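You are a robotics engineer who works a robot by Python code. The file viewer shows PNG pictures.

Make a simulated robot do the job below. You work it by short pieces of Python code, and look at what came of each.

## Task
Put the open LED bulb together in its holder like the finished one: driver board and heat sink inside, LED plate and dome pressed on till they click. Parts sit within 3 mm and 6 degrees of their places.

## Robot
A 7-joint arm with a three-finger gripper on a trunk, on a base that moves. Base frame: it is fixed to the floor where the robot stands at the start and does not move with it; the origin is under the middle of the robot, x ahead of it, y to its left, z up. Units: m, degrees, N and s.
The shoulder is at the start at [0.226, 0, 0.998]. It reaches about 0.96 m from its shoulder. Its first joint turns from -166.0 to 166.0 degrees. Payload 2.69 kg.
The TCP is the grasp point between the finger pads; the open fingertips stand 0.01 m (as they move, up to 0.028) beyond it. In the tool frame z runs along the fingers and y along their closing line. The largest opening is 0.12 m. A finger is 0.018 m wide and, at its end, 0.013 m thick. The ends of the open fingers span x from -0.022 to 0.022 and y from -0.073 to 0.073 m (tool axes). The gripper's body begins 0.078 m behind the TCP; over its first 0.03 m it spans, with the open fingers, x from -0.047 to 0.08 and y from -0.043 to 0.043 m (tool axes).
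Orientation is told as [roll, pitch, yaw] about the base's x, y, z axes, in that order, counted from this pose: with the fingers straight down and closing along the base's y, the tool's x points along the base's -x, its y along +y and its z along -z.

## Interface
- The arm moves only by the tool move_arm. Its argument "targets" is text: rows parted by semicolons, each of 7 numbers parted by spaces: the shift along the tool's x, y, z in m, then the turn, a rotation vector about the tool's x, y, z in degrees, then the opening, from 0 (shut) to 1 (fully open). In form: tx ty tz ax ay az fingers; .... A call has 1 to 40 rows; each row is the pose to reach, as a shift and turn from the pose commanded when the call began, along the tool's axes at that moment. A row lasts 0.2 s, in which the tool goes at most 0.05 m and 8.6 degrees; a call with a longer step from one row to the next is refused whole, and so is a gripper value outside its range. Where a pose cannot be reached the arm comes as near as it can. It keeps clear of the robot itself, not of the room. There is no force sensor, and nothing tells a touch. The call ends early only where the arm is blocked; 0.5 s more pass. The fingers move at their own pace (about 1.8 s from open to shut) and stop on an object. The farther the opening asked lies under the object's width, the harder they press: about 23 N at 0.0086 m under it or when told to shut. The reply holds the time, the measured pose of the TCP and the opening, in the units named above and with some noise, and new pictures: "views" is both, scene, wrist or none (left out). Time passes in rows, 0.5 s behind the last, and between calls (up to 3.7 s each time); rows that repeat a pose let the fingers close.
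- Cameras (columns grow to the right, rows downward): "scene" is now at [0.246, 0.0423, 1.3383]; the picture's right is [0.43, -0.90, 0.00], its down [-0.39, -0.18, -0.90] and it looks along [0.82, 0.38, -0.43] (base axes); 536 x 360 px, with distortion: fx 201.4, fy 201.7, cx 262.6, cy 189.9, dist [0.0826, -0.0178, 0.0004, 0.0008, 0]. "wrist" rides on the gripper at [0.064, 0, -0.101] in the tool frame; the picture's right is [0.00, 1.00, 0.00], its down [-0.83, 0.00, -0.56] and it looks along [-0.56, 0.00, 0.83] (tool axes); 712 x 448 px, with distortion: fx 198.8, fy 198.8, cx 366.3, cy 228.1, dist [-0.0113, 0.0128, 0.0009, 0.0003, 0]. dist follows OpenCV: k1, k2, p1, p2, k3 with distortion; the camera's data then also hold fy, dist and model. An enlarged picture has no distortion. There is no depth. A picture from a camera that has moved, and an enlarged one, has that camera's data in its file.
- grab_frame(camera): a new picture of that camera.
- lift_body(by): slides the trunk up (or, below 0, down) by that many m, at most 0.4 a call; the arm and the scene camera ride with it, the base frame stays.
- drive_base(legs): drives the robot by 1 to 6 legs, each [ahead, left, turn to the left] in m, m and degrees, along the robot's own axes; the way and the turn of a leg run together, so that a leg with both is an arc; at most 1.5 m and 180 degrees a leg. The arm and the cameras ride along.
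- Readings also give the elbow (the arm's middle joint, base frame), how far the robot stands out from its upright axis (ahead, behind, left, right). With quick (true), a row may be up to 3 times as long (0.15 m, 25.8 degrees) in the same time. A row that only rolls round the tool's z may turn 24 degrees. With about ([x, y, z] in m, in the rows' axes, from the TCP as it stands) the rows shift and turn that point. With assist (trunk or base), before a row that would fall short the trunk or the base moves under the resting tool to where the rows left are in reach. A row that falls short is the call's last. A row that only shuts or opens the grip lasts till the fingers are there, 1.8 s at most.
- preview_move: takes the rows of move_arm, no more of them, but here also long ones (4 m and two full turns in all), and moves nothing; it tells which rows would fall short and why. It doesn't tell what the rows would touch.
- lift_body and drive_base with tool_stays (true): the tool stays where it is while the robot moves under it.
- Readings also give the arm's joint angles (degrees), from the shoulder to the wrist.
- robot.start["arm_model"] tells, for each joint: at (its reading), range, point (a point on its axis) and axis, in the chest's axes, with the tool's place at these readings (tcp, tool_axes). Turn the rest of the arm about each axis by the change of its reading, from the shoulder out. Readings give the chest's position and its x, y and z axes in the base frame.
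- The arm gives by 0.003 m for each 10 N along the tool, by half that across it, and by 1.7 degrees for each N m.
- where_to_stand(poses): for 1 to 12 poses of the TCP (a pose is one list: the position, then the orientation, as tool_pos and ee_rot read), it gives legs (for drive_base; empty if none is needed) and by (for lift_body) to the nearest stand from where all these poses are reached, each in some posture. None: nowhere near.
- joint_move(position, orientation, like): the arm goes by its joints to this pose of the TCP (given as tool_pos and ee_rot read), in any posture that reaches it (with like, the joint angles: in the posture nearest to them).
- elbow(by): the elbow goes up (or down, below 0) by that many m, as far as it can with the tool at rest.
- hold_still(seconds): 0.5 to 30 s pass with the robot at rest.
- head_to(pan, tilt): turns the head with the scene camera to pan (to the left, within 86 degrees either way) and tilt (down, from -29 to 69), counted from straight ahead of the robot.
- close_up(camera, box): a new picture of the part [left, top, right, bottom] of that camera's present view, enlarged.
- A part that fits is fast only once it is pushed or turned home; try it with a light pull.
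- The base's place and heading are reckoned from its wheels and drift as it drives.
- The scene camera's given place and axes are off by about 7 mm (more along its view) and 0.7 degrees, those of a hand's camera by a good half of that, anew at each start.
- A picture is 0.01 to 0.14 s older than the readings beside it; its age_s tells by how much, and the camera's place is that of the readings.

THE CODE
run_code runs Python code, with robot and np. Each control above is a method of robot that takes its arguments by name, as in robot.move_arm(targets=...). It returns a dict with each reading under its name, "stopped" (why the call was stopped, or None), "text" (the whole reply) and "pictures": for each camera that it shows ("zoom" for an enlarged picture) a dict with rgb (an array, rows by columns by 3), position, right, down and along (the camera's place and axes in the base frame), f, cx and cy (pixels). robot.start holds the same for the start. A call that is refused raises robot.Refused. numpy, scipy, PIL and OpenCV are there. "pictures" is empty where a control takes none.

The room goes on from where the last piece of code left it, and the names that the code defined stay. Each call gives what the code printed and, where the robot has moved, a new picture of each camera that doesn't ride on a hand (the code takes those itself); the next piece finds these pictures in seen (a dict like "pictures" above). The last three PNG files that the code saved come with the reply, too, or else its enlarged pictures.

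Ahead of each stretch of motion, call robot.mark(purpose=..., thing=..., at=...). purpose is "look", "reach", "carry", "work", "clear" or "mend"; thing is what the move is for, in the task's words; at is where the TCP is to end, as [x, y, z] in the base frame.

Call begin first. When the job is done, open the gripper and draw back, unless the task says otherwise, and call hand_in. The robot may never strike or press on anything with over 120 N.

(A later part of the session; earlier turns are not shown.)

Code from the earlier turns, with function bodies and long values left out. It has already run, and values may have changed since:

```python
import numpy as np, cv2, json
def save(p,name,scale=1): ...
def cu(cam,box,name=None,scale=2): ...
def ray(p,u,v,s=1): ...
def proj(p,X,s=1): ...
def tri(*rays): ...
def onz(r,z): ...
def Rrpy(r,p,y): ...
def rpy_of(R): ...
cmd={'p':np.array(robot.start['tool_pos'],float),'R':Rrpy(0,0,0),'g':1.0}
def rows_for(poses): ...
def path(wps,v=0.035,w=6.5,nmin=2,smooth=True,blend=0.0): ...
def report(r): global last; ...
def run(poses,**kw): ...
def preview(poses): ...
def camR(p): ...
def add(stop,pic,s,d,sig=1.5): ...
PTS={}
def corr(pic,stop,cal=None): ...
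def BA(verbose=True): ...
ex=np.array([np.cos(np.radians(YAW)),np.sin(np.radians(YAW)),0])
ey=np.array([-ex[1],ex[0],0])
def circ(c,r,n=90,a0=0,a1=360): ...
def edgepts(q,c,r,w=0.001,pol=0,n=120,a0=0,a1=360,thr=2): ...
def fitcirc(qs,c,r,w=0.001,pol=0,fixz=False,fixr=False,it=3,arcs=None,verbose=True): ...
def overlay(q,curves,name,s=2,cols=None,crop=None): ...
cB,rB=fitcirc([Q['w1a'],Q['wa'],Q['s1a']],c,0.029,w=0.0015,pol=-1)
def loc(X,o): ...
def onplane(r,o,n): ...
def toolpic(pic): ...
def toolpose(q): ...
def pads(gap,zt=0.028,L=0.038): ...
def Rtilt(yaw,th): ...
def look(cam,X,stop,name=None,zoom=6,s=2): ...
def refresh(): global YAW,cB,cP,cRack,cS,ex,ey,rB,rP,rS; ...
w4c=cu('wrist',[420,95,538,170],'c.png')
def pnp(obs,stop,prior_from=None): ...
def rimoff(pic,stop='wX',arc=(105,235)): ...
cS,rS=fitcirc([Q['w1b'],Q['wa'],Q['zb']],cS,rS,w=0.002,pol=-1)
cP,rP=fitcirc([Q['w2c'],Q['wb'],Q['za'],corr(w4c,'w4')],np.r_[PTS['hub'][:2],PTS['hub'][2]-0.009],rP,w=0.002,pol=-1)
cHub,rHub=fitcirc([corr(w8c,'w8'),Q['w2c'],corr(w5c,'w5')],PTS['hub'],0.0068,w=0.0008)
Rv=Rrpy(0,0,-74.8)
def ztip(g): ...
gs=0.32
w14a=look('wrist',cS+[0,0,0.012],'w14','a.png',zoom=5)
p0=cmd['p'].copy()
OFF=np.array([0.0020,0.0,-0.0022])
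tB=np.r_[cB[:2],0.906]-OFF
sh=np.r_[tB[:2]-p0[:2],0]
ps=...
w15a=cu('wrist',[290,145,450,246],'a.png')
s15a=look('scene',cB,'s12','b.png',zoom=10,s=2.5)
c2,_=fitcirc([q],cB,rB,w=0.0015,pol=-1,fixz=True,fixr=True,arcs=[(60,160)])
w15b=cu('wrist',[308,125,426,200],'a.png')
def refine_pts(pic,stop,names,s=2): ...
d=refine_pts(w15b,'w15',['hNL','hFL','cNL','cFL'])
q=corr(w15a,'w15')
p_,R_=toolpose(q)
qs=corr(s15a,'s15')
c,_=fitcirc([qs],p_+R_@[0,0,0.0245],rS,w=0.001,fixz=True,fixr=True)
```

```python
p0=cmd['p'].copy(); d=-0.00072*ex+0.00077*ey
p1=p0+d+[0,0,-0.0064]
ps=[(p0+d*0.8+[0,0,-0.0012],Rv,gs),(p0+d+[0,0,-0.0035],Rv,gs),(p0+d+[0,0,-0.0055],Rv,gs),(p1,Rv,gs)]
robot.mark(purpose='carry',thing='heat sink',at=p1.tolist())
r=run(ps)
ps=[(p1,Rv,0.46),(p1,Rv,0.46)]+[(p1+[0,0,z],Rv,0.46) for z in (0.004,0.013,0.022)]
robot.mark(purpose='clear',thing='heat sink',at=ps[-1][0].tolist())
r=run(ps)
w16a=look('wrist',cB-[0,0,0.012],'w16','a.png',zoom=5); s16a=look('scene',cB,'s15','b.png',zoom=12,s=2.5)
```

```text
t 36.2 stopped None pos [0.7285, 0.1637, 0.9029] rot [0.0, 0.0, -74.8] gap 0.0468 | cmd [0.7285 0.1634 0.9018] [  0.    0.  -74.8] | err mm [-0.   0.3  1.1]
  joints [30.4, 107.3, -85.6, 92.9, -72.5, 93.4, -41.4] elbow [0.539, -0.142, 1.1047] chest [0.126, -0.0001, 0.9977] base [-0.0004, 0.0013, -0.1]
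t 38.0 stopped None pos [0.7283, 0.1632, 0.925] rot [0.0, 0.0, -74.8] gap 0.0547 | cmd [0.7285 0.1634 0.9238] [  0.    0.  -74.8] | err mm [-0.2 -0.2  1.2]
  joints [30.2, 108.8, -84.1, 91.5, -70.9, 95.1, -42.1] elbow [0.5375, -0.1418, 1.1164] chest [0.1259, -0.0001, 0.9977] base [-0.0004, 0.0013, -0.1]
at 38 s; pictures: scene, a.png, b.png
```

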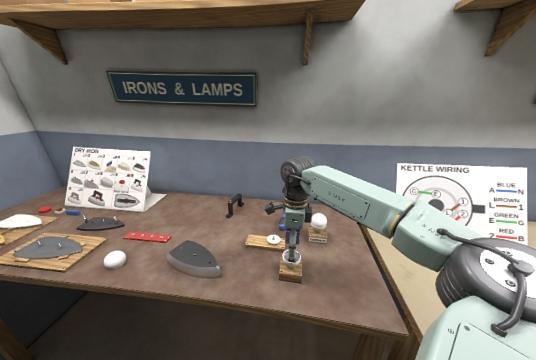

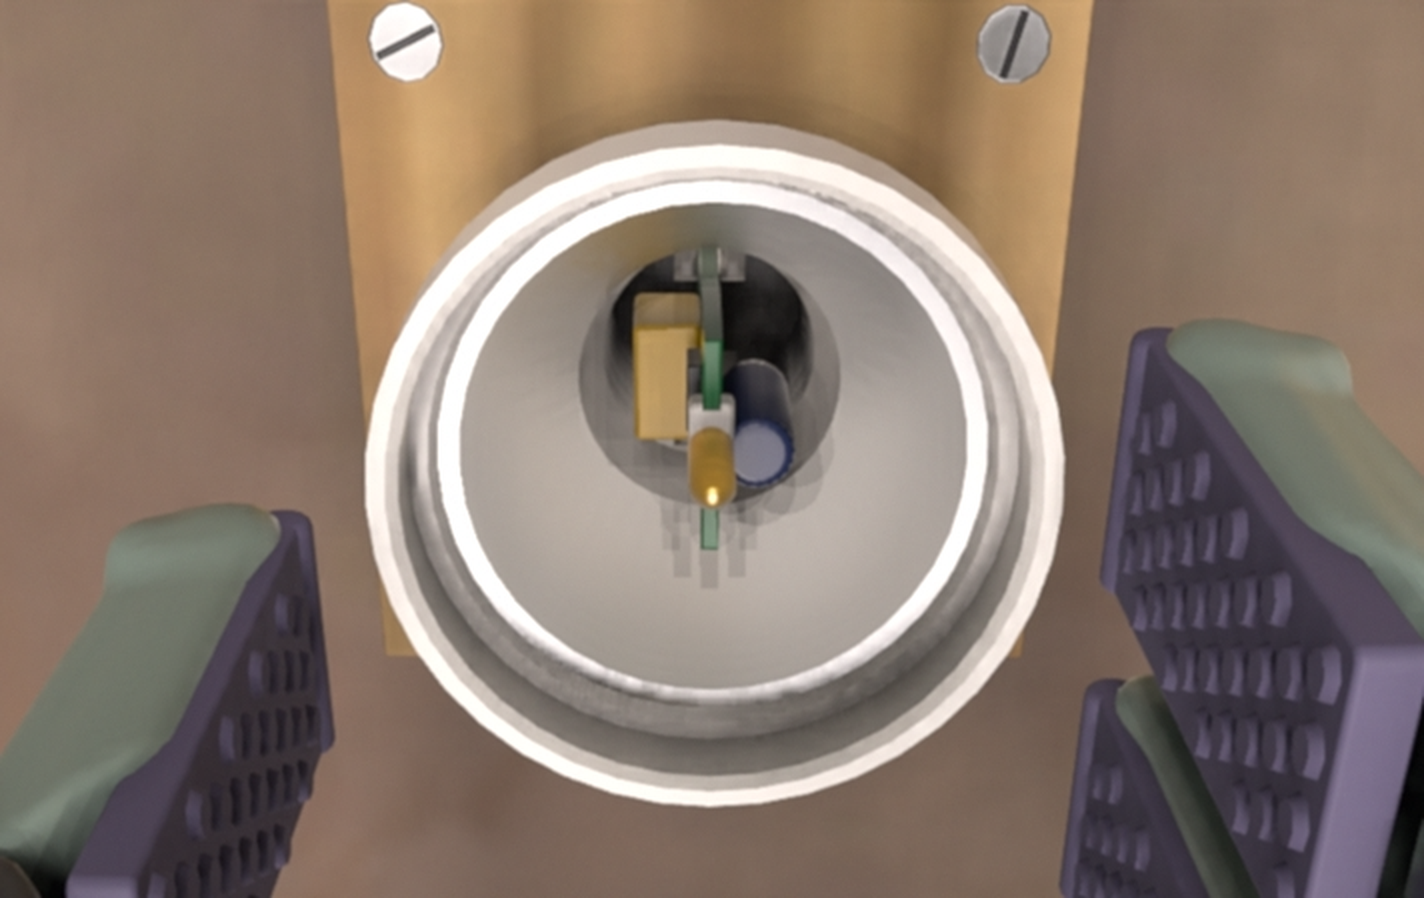

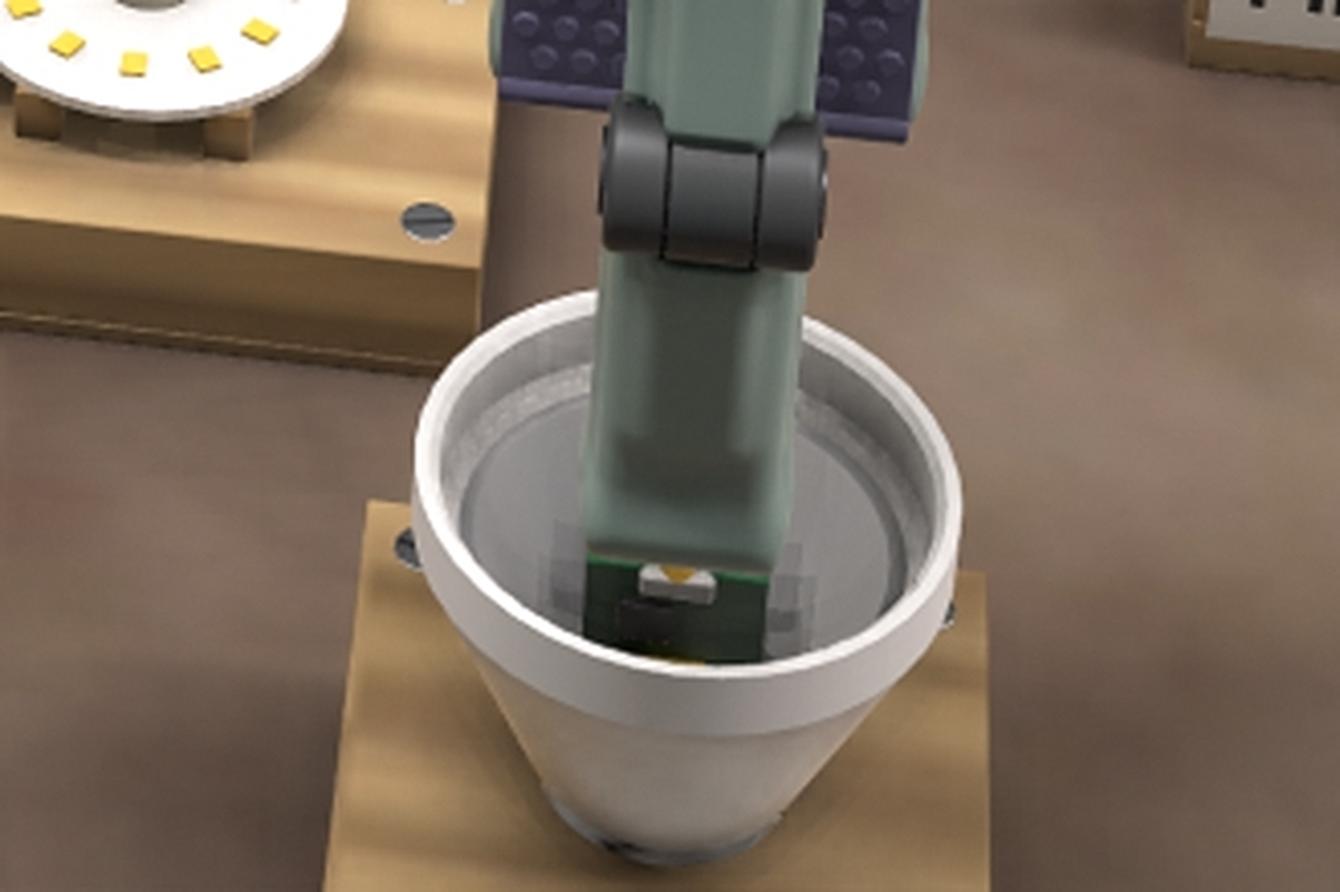

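```python
pnp([(w16a,2,dict(hNL=(406,41),hFL=(1014,43),cNR=(387,656),cFR=(1021,656)))],'w16')
q=corr(w16a,'w16'); qs=corr(s16a,'s12')
c,_=fitcirc([q],np.r_[cB[:2],0.859],0.0219,w=0.001,pol=1,fixr=True); print('sink top',loc(c,cB)); cSin=c
c,_=fitcirc([q],np.r_[cB[:2],0.8386],0.01235,w=0.0012,pol=1,fixz=True,arcs=None); print('sink bottom',loc(c,cB))
c,_=fitcirc([q],cB,rB,w=0.0006,pol=-1,fixr=True); print('rim',loc(c,cB))
print('pin',loc(onz(ray(q,712,496,2),0.8690),cB))
for uv in ((712,341),(709,549)): print('board',loc(onz(ray(q,*uv,2),0.858),cB))
overlay(qs,[circ(cSin,0.0219),circ(cSin,0.024),circ(cB-[0,0,0.008],0.0259)],'a.png',2.5)
# plate thickness and stand
qq=corr(w4c,'w4')
s16b=look('scene',cP,'s12','b.png',zoom=20,s=2.5); qs=corr(s16b,'s12')
overlay(qs,[circ(cP,rP),circ(cP-[0,0,0.002],rP),circ(cHub,rHub)],'c.png',2.5)
```

```text
w16 [ 0.25 -0.07  0.99] [ 0.02  0.03 -0.  ] max res 1.42
c [0.7314 0.1629 0.861 ] r mm 21.9 n [120] med res 0.021
sink top [  0.03   0.03 860.98]
c [0.7316 0.1624 0.8386] r mm 12.53 n [108] med res 0.024
sink bottom [  0.02  -0.51 838.6 ]
c [0.7315 0.1627 0.8703] r mm 28.74 n [120] med res 0.022
rim [ -0.01  -0.21 870.3 ]
pin [ -0.17   0.26 869.  ]
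board [ -0.09   9.71 858.  ]
board [ -0.17  -9.29 858.  ]
at 38 s; pictures: a.png, b.png, c.png
```

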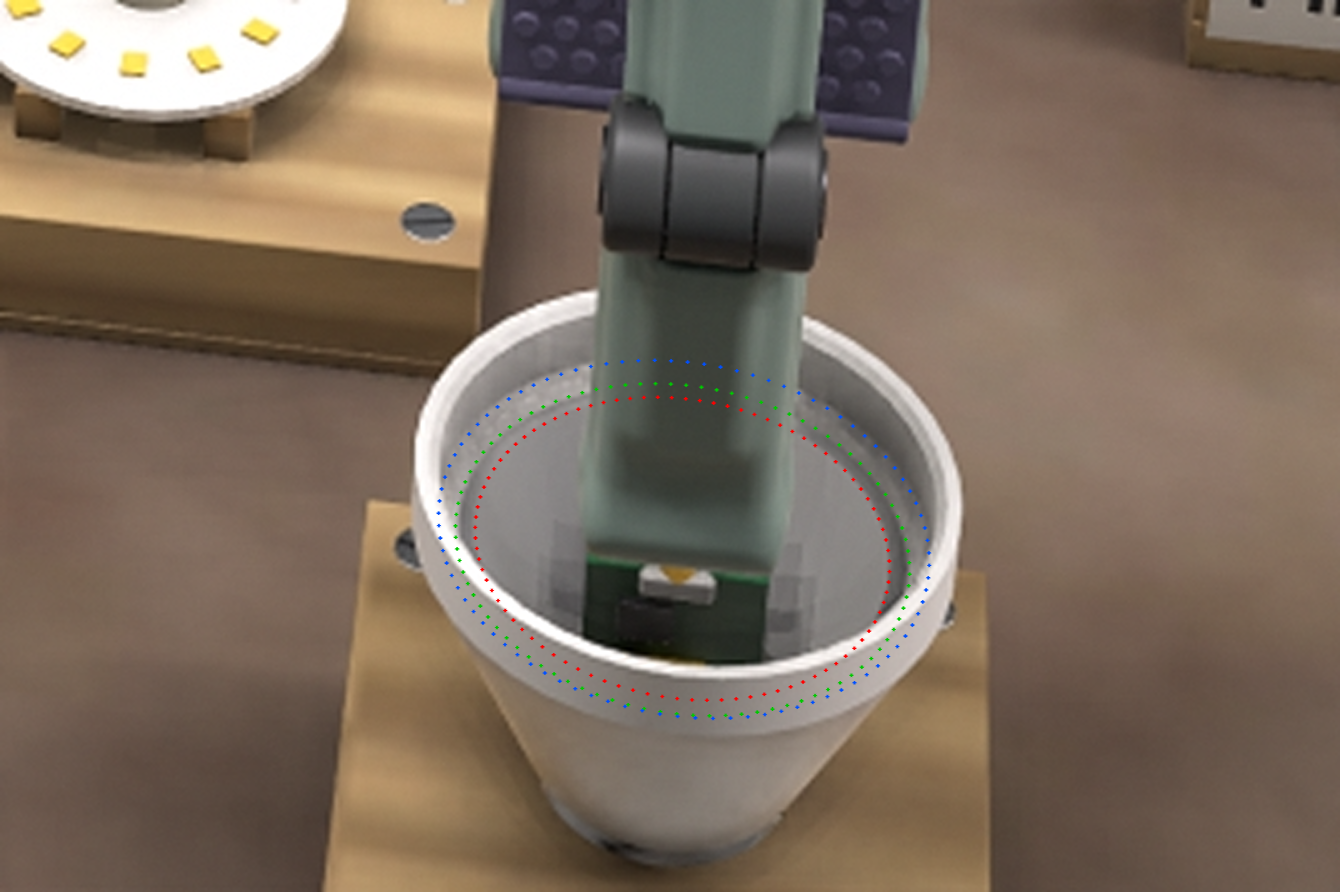

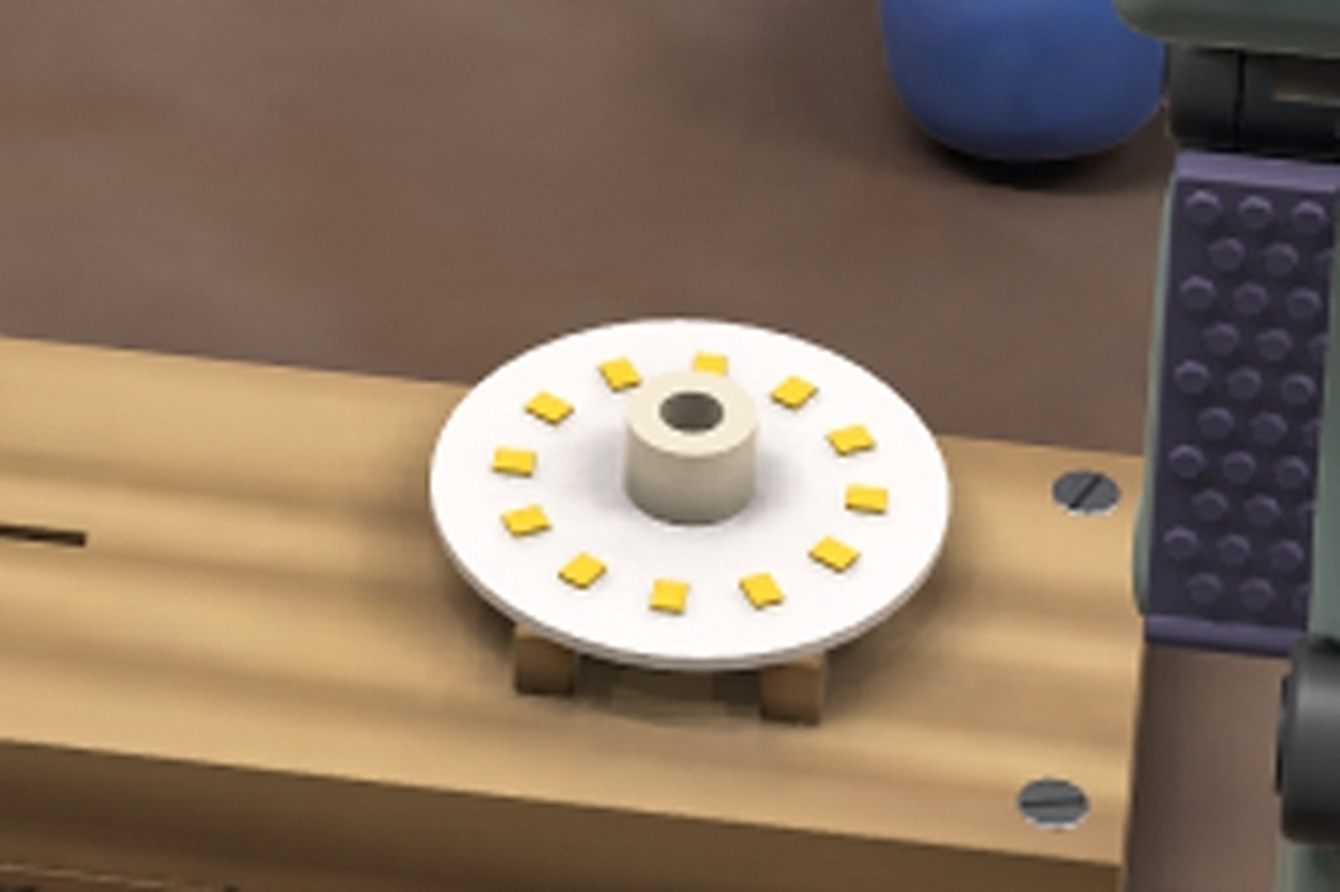

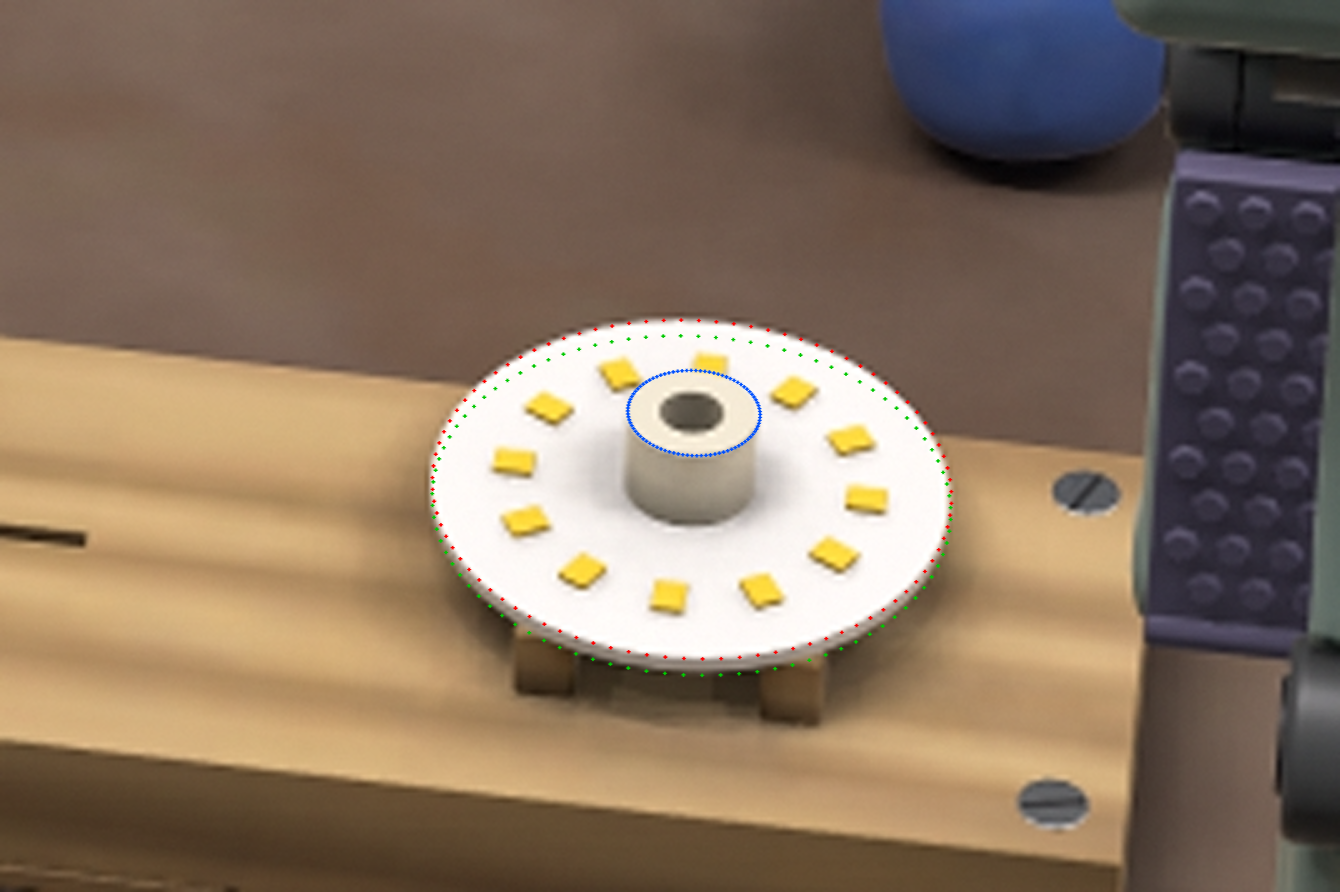

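```python
Rp=Rtilt(-74.8,13); Fh=np.array([-0.007,0,0.0268]); OFF=np.array([0.0022,-0.0003,-0.0022])
gP=np.r_[cHub[:2],cP[2]+0.0058]-Rp@Fh-OFF; print(gP)
pre=gP+[0,0,0.002]; p0=cmd['p'].copy()
ps=path([(np.r_[p0[:2]+0.55*(gP[:2]-p0[:2]),0.922],Rp,0.175),(pre+[0,0,0.03],Rp,0.175),(pre+[0,0,0.008],Rp,0.175)],v=0.024,blend=0.02)[:-1]
ps+=[(pre+[0,0,0.005],Rp,0.175),(pre,Rp,0.175)]
for p,R,g in ps: print(p.round(3),rpy_of(R).round(1),round(g,2))
robot.mark(purpose='reach',thing='LED plate',at=gP.tolist())
r=run(ps)
w17a=cu('wrist',[308,160,426,235],'a.png'); s17a=look('scene',cHub,'s12','b.png',zoom=14,s=2.5)
w17b=cu('wrist',[308,205,426,280],'c.png')
```

```text
[0.8325 0.2649 0.8609]
[0.733 0.168 0.924] [  0.    1.1 -74.8] 0.44
[0.747 0.182 0.923] [  0.    4.3 -74.8] 0.37
[0.765 0.199 0.923] [  0.    8.2 -74.8] 0.28
[0.782 0.215 0.921] [ -0.   12.1 -74.8] 0.19
[0.798 0.231 0.914] [  0.   13.  -74.8] 0.18
[0.814 0.247 0.905] [  0.   13.  -74.8] 0.18
[0.827 0.26  0.893] [  0.   13.  -74.8] 0.18
[0.833 0.265 0.878] [  0.   13.  -74.8] 0.18
[0.833 0.265 0.868] [  0.   13.  -74.8] 0.17
[0.833 0.265 0.863] [  0.   13.  -74.8] 0.17
t 40.3 stopped None pos [0.8328, 0.2652, 0.8642] rot [0.0, 13.0, -74.8] gap 0.0206 | cmd [0.8325 0.2649 0.8629] [  0.   13.  -74.8] | err mm [0.3 0.3 1.3]
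  joints [10.4, 98.2, -87.7, 58.3, -73.3, 89.1, -56.4] elbow [0.5823, -0.0329, 1.0514] chest [0.1261, -0.0001, 0.9977] base [-0.0004, 0.0013, -0.1]
at 40 s; pictures: scene, a.png, b.png, c.png
```

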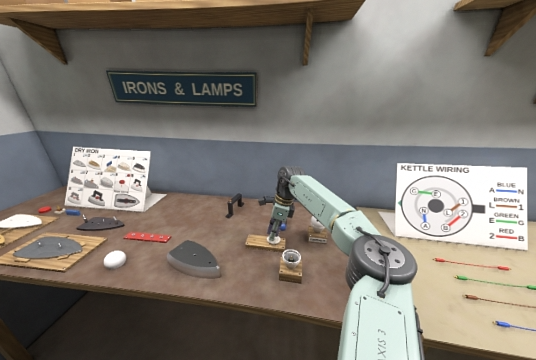

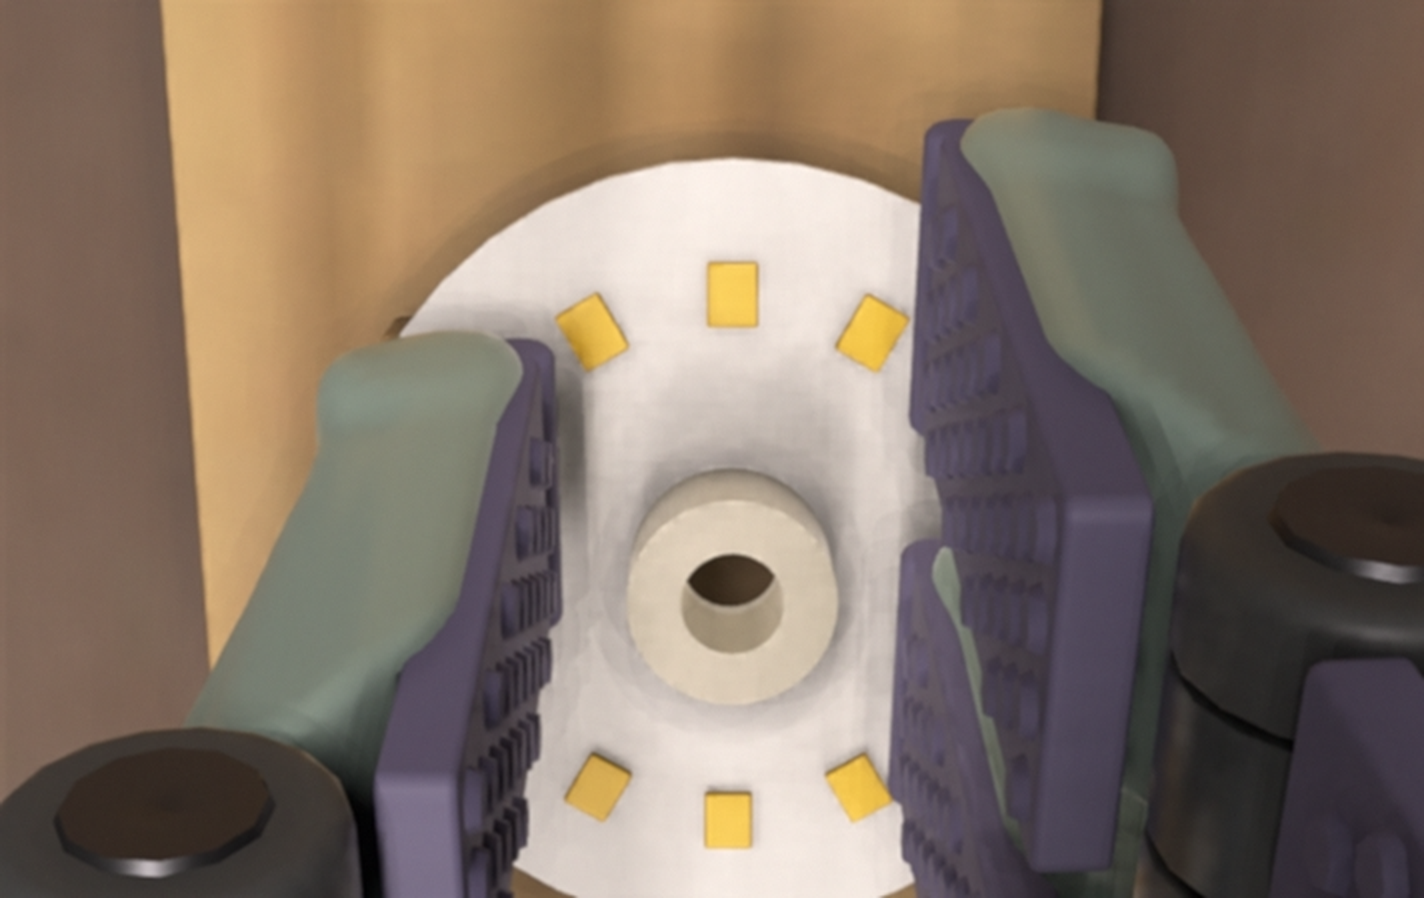

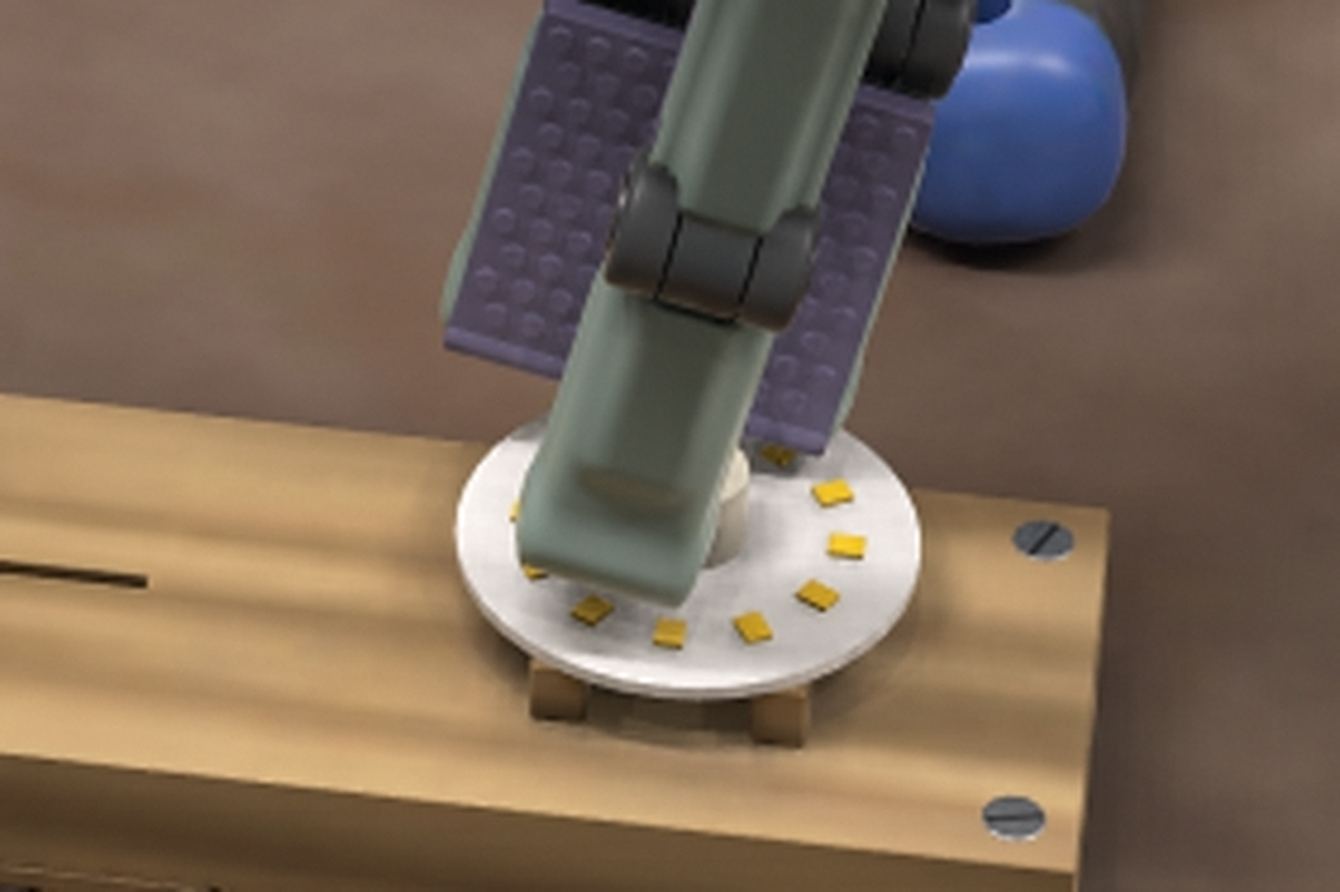

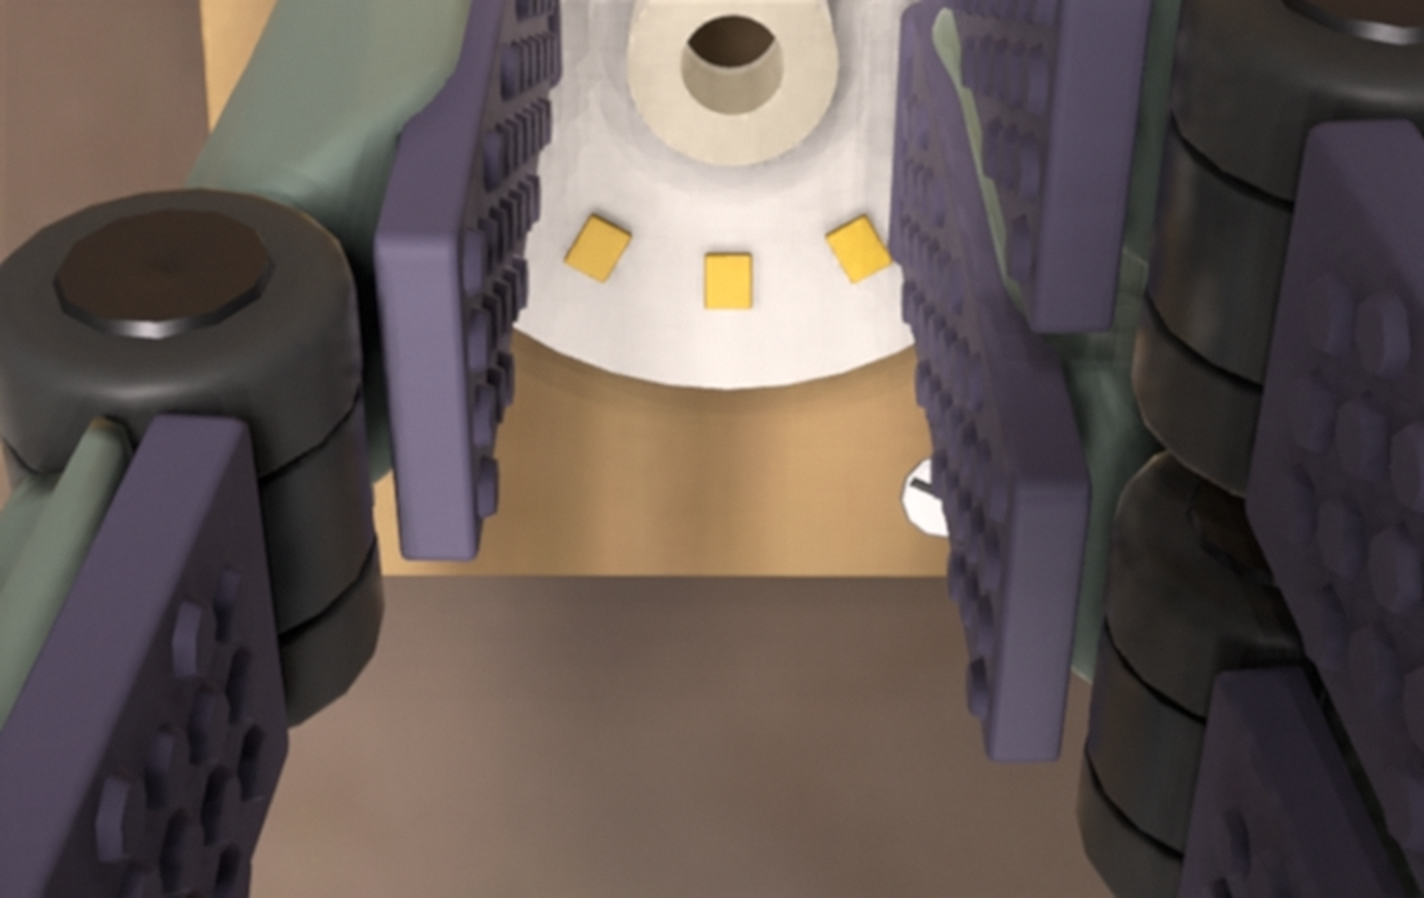

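```python
w17c=cu('wrist',[295,30,435,118],'a.png')
d=refine_pts(w17c,'w17',['sNL','sFL','rNL','rFL'])
PTS['hubc']=cHub.copy()
pnp([(w17c,2,d),(w17a,2,dict(hubc=(732.5,603)))],'w17')
q=corr(w17a,'w17'); qb=corr(w17b,'w17'); p_,R_=toolpose(q); print('tool',p_,rpy_of(R_),(p_-cmd['p'])*1000)
c,_=fitcirc([q,qb],cP,rP,w=0.001,pol=-1,fixr=True,arcs=[(65,150),(260,310)]); print('plate',loc(c,cP))
print('tip pt',loc(p_+R_@Fh,cHub),'hub top in tool',R_.T@(cHub-p_)*1000)
pnp([(s17a,2.5,dict(sFR=(1044,540),sNR=(1014,817),rFR=(1110,511)))],'s17'); qs=corr(s17a,'s17')
for uv in ((444,349),(824,456)): 
    X=onplane(ray(qs,*uv,2.5),p_+R_@[0,0.0103,0],R_[:,1]); print(loc(X,cHub),R_.T@(X-p_)*1000)
```

```text
sNL pred [294.6 277. ] found [295.5 270.2]
sFL pred [1015.6  280.9] found [1018.2  275.3]
rNL pred [176.1 143. ] found [177.8 136.6]
rFL pred [1130.   148.3] found [1132.3  141.7]
w17 [-0.38  0.16  0.24] [-0.01  0.04  0.07] max res 0.81
tool [0.8345 0.2649 0.8608] [  0.2269  12.7907 -74.5983] [ 2.0189  0.0047 -2.083 ]
c [0.835  0.2638 0.8251] r mm 25.63 n [104, 120] med res 0.023
plate [ -0.    -0.08 825.08]
tip pt [  0.01   0.24 833.12] hub top in tool [-7.0141 -0.0112 25.7749]
s17 [-0.1   0.07 -0.12] [ 0.   -0.01 -0.  ] max res 1.65
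[ 10.21  29.   838.92] [22.2944 10.3    27.5442]
[ 10.37 -13.75 829.37] [-21.5108  10.3     27.399 ]
at 40 s; pictures: a.png
```

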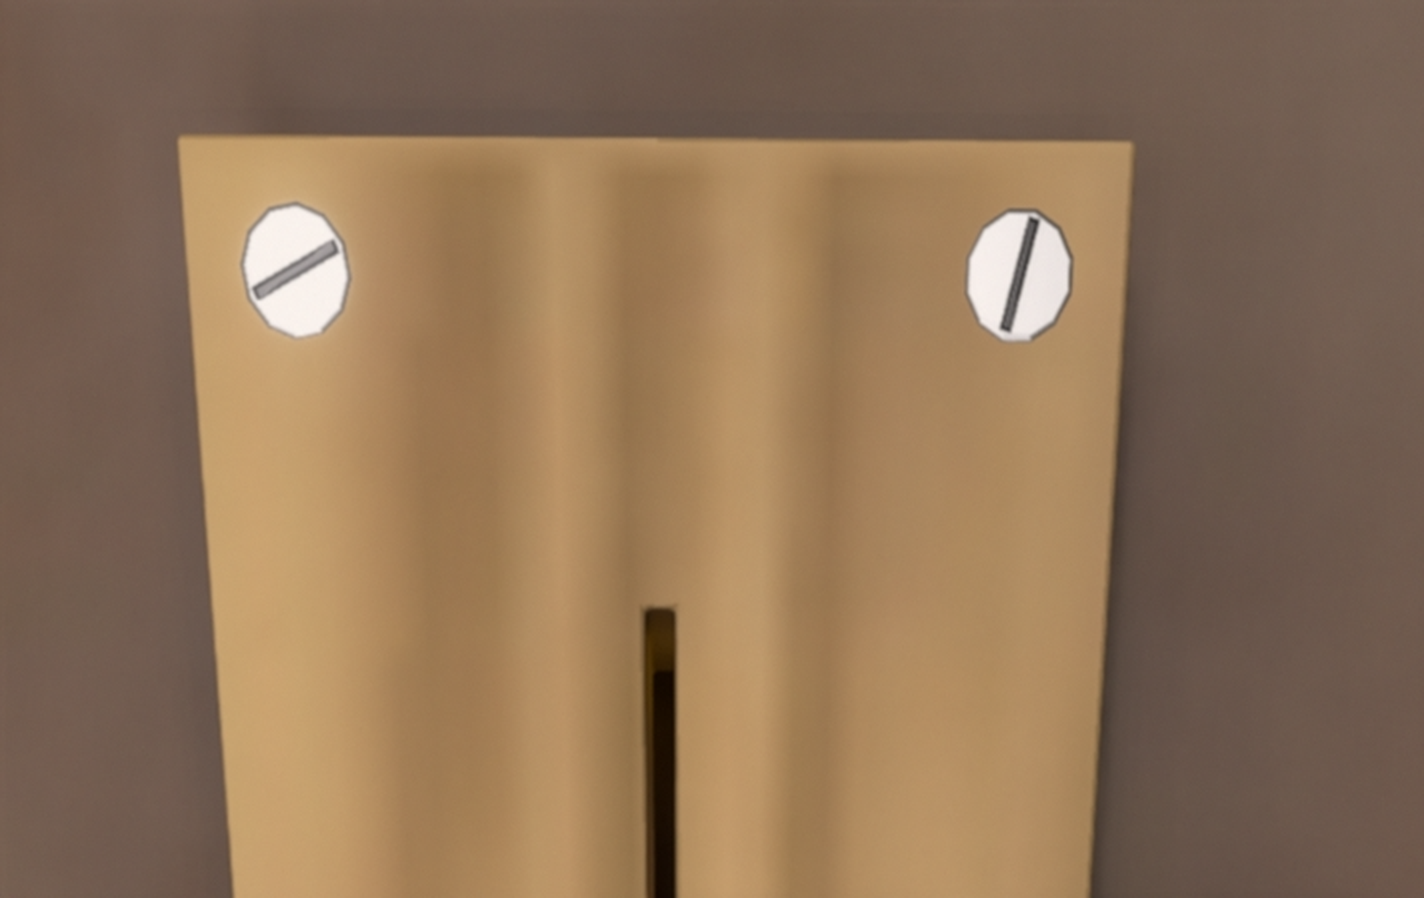

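```python
p0=cmd['p']-0.0006*ey+[0,0,-0.0023]; gP=p0.copy()
ps=[(p0,Rp,0.15),(p0,Rp,0.0),(p0,Rp,0.0)]+[(p0+[0,0,z],Rp,0.0) for z in (0.001,0.003,0.006,0.009)]
robot.mark(purpose='carry',thing='LED plate',at=ps[-1][0].tolist())
r=run(ps)
w18a=cu('wrist',[308,165,426,240],'a.png'); s18a=look('scene',cHub,'s17','b.png',zoom=14,s=2.5)
q=corr(w18a,'w18'); p_,R_=toolpose(q)
c,_=fitcirc([q],cP+[0,0,0.009],rP,w=0.0012,pol=-1,fixr=True,arcs=[(65,310)]); print('plate in tool',R_.T@(c-p_)*1000, loc(c,cP))
c,_=fitcirc([q],cHub+[0,0,0.009],0.00314,w=0.0008,pol=1,fixr=True,fixz=True); print('hub in tool',R_.T@(c-p_)*1000,loc(c,cP))
```

```text
t 42.6 stopped None pos [0.8333, 0.2646, 0.8715] rot [0.1, 13.1, -74.7] gap 0.0132 | cmd [0.8327 0.2643 0.8696] [  0.   13.  -74.8] | err mm [0.6 0.3 1.9]
  joints [10.3, 98.8, -87.4, 57.9, -73.0, 89.6, -56.5] elbow [0.5822, -0.0282, 1.0515] chest [0.126, -0.0001, 0.9977] base [-0.0004, 0.0013, -0.1]
c [0.8354 0.2652 0.8335] r mm 25.63 n [80] med res 0.022
plate in tool [-7.8311 -0.1125 32.896 ] [  0.74   1.16 833.53]
c [0.8353 0.2653 0.8431] r mm 3.14 n [114] med res 0.023
hub in tool [-5.6016 -0.1071 23.5713] [  0.69   1.26 843.12]
at 43 s; pictures: scene, a.png, b.png
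```

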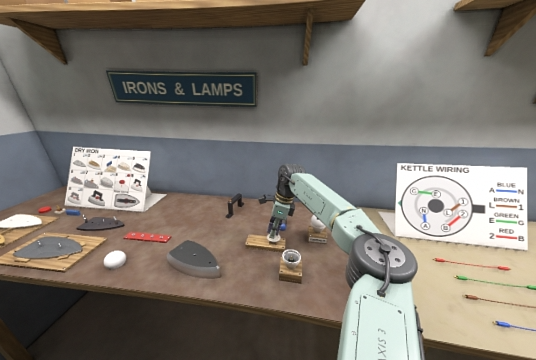

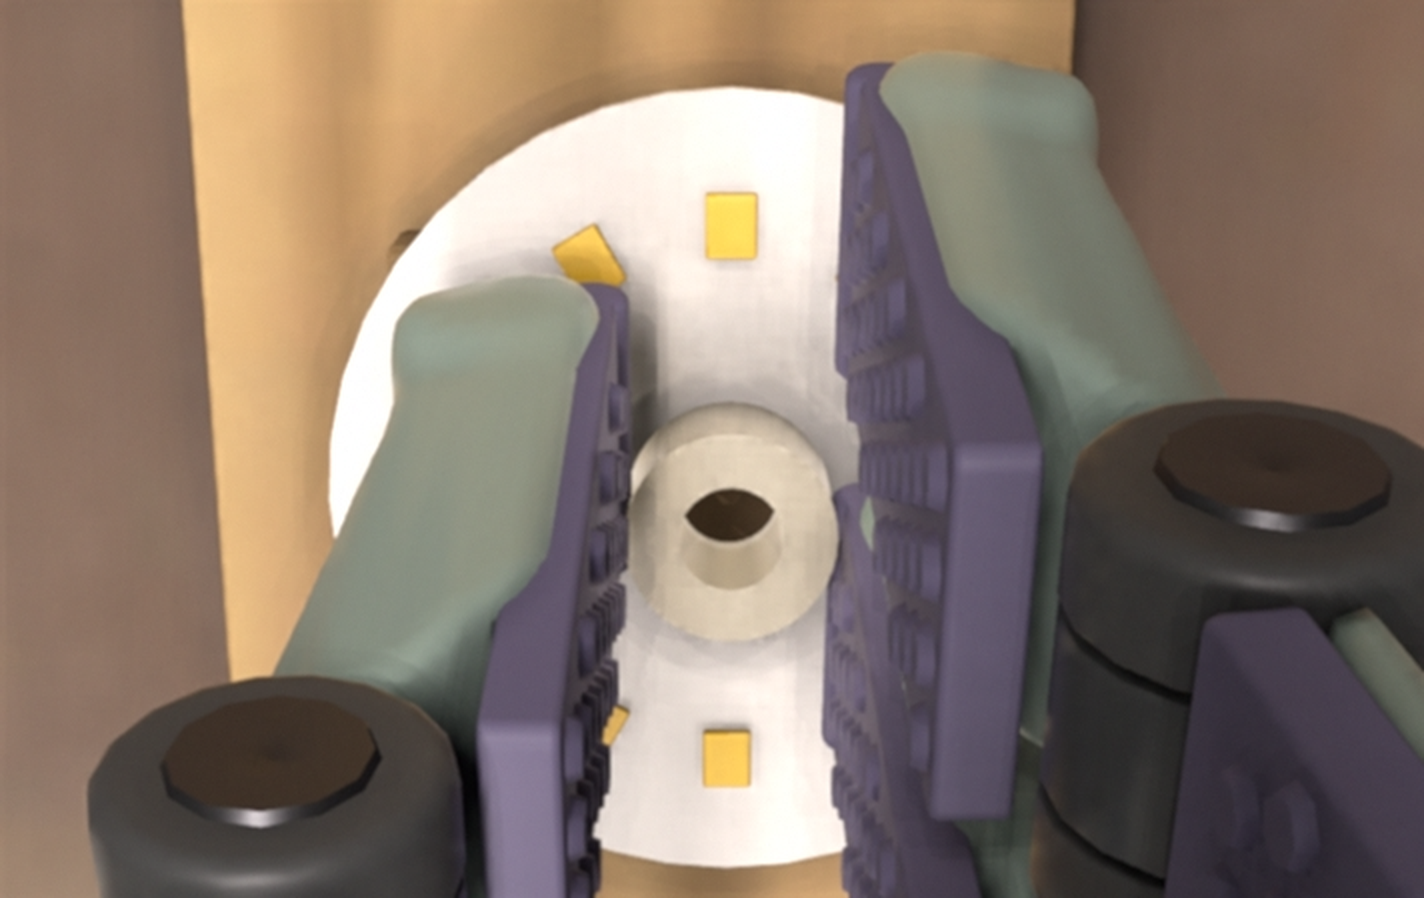

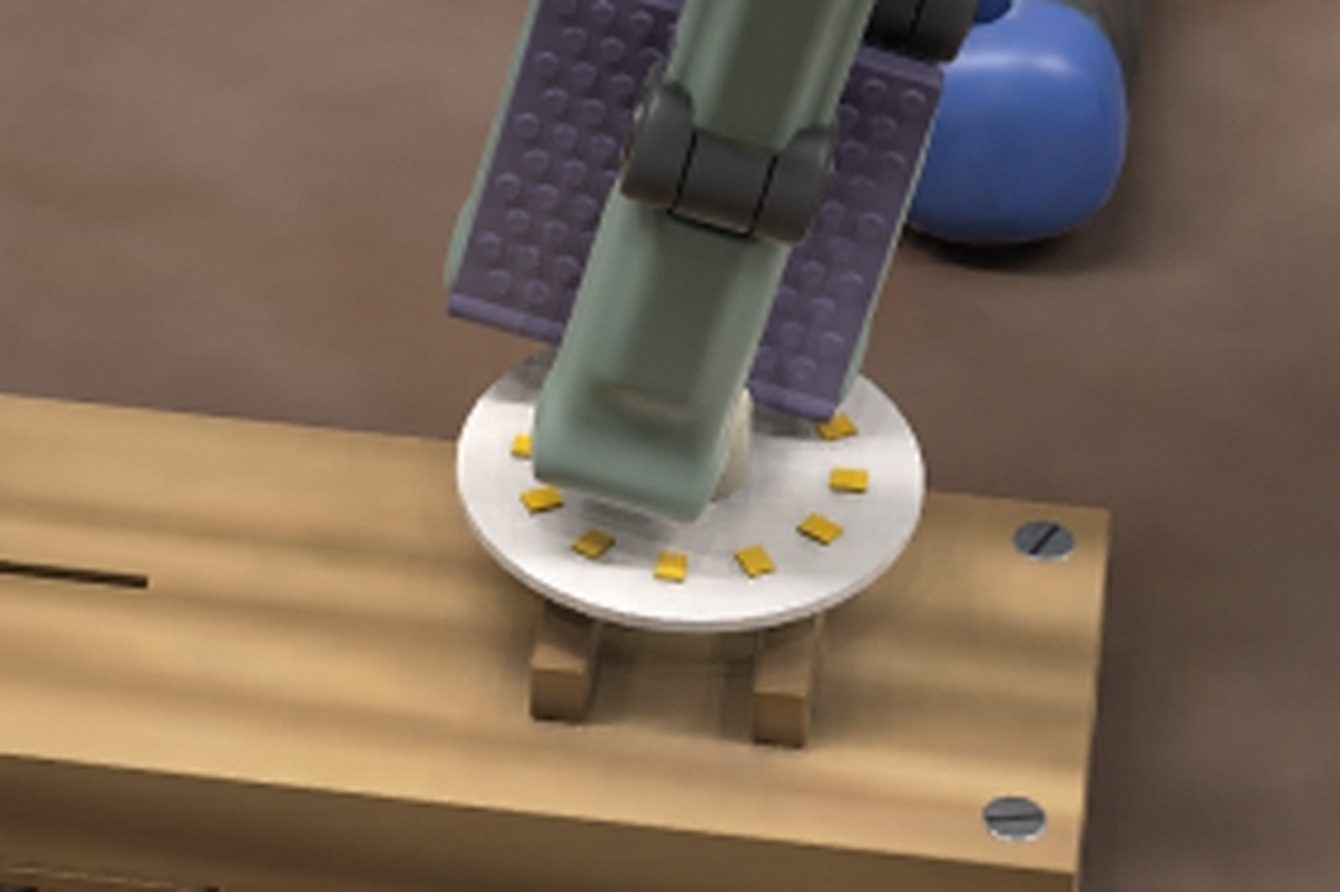

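```python
Pt=np.array([-0.00783,-0.00011,0.0329]); OFF=np.array([0.0022,-0.0002,-0.0022])
tP=np.r_[cB[:2],0.8755]-Rp@Pt-OFF; p0=cmd['p'].copy(); sh=np.r_[tP[:2]-p0[:2],0]
ps=path([(p0+0.08*sh+[0,0,0.035],None,None),(np.r_[(p0+0.45*sh)[:2],tP[2]+0.014],None,None),(tP+[0,0,0.011],None,None),(tP,None,None)],v=0.018,blend=0.014)
for p,R,g in ps: print(p.round(4),np.linalg.norm(p[:2]-tP[:2]).round(4),round(p[2]-tP[2],4))
robot.mark(purpose='carry',thing='LED plate',at=tP.tolist())
r=run(ps)
def measure_plate(stop):
    wA=cu('wrist',[308,165,426,240],'a.png'); wB=cu('wrist',[302,135,432,217],'c.png'); sA=look('scene',cB,'s17','b.png',zoom=12,s=2.5)
    d=refine_pts(wB,stop,['hNL','hFL','cNL','cFL']); pnp([(wB,2,d)],stop)
    q=corr(wA,stop); p_,R_=toolpose(q); print('tool',loc(p_,cB),rpy_of(R_),'offset',(p_-cmd['p'])*1000)
    print('plate by grip',loc(p_+R_@Pt,cB))
    return wA,wB,sA,q,p_,R_
w19a,w19b,s19a,q,p_,R_=measure_plate('w19')
c,_=fitcirc([q],p_+R_@Pt,rP,w=0.0005,pol=-1,fixr=True,arcs=[(65,310)]); print('plate in tool',R_.T@(c-p_)*1000, loc(c,cB))
```

```text
[0.8319 0.2636 0.8728] 0.1435 -0.0387
[0.8296 0.2613 0.8826] 0.1403 -0.0289
[0.8253 0.2572 0.8975] 0.1343 -0.014
[0.8168 0.2489 0.9085] 0.1224 -0.0031
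[0.8051 0.2374 0.9151] 0.1061 0.0036
[0.7933 0.2259 0.9215] 0.0895 0.0099
[0.7811 0.2139 0.9248] 0.0724 0.0133
[0.7684 0.2016 0.9246] 0.0547 0.0131
[0.7557 0.1892 0.9239] 0.037 0.0124
[0.743  0.1767 0.9232] 0.0192 0.0117
[0.733  0.167  0.9201] 0.0053 0.0086
[0.7293 0.1633 0.9149] 0.0 0.0034
[0.7293 0.1633 0.9115] 0.0 0.0
t 45.7 stopped None pos [0.7295, 0.1636, 0.9123] rot [0.0, 13.1, -74.7] gap 0.0132 | cmd [0.7293 0.1633 0.9115] [  0.   13.  -74.8] | err mm [0.2 0.3 0.8]
  joints [35.3, 102.0, -80.2, 92.5, -68.1, 89.8, -45.3] elbow [0.5339, -0.1735, 1.08] chest [0.126, -0.0001, 0.9977] base [-0.0004, 0.0013, -0.1]
hNL pred [389.9 327.3] found [391.8 329. ]
hFL pred [1045.2  330.3] found [1041.7  332. ]
cNL pred [305.8 241.9] found [307.5 243.8]
cFL pred [1130.5  244.9] found [1127.   247.3]
w19 [ 0.04  0.23 -1.09] [ 0.01  0.01 -0.01] max res 1.55
tool [  0.35   0.35 909.49] [  0.3034  12.9026 -74.5187] offset [ 2.3965 -0.0218 -2.0269]
plate by grip [  0.41   0.06 875.67]
c [0.7318 0.1631 0.8756] r mm 25.63 n [80] med res 0.017
plate in tool [-7.8232 -0.0969 32.9988] [  0.43   0.09 875.58]
at 46 s; pictures: scene, a.png, c.png, b.png
```

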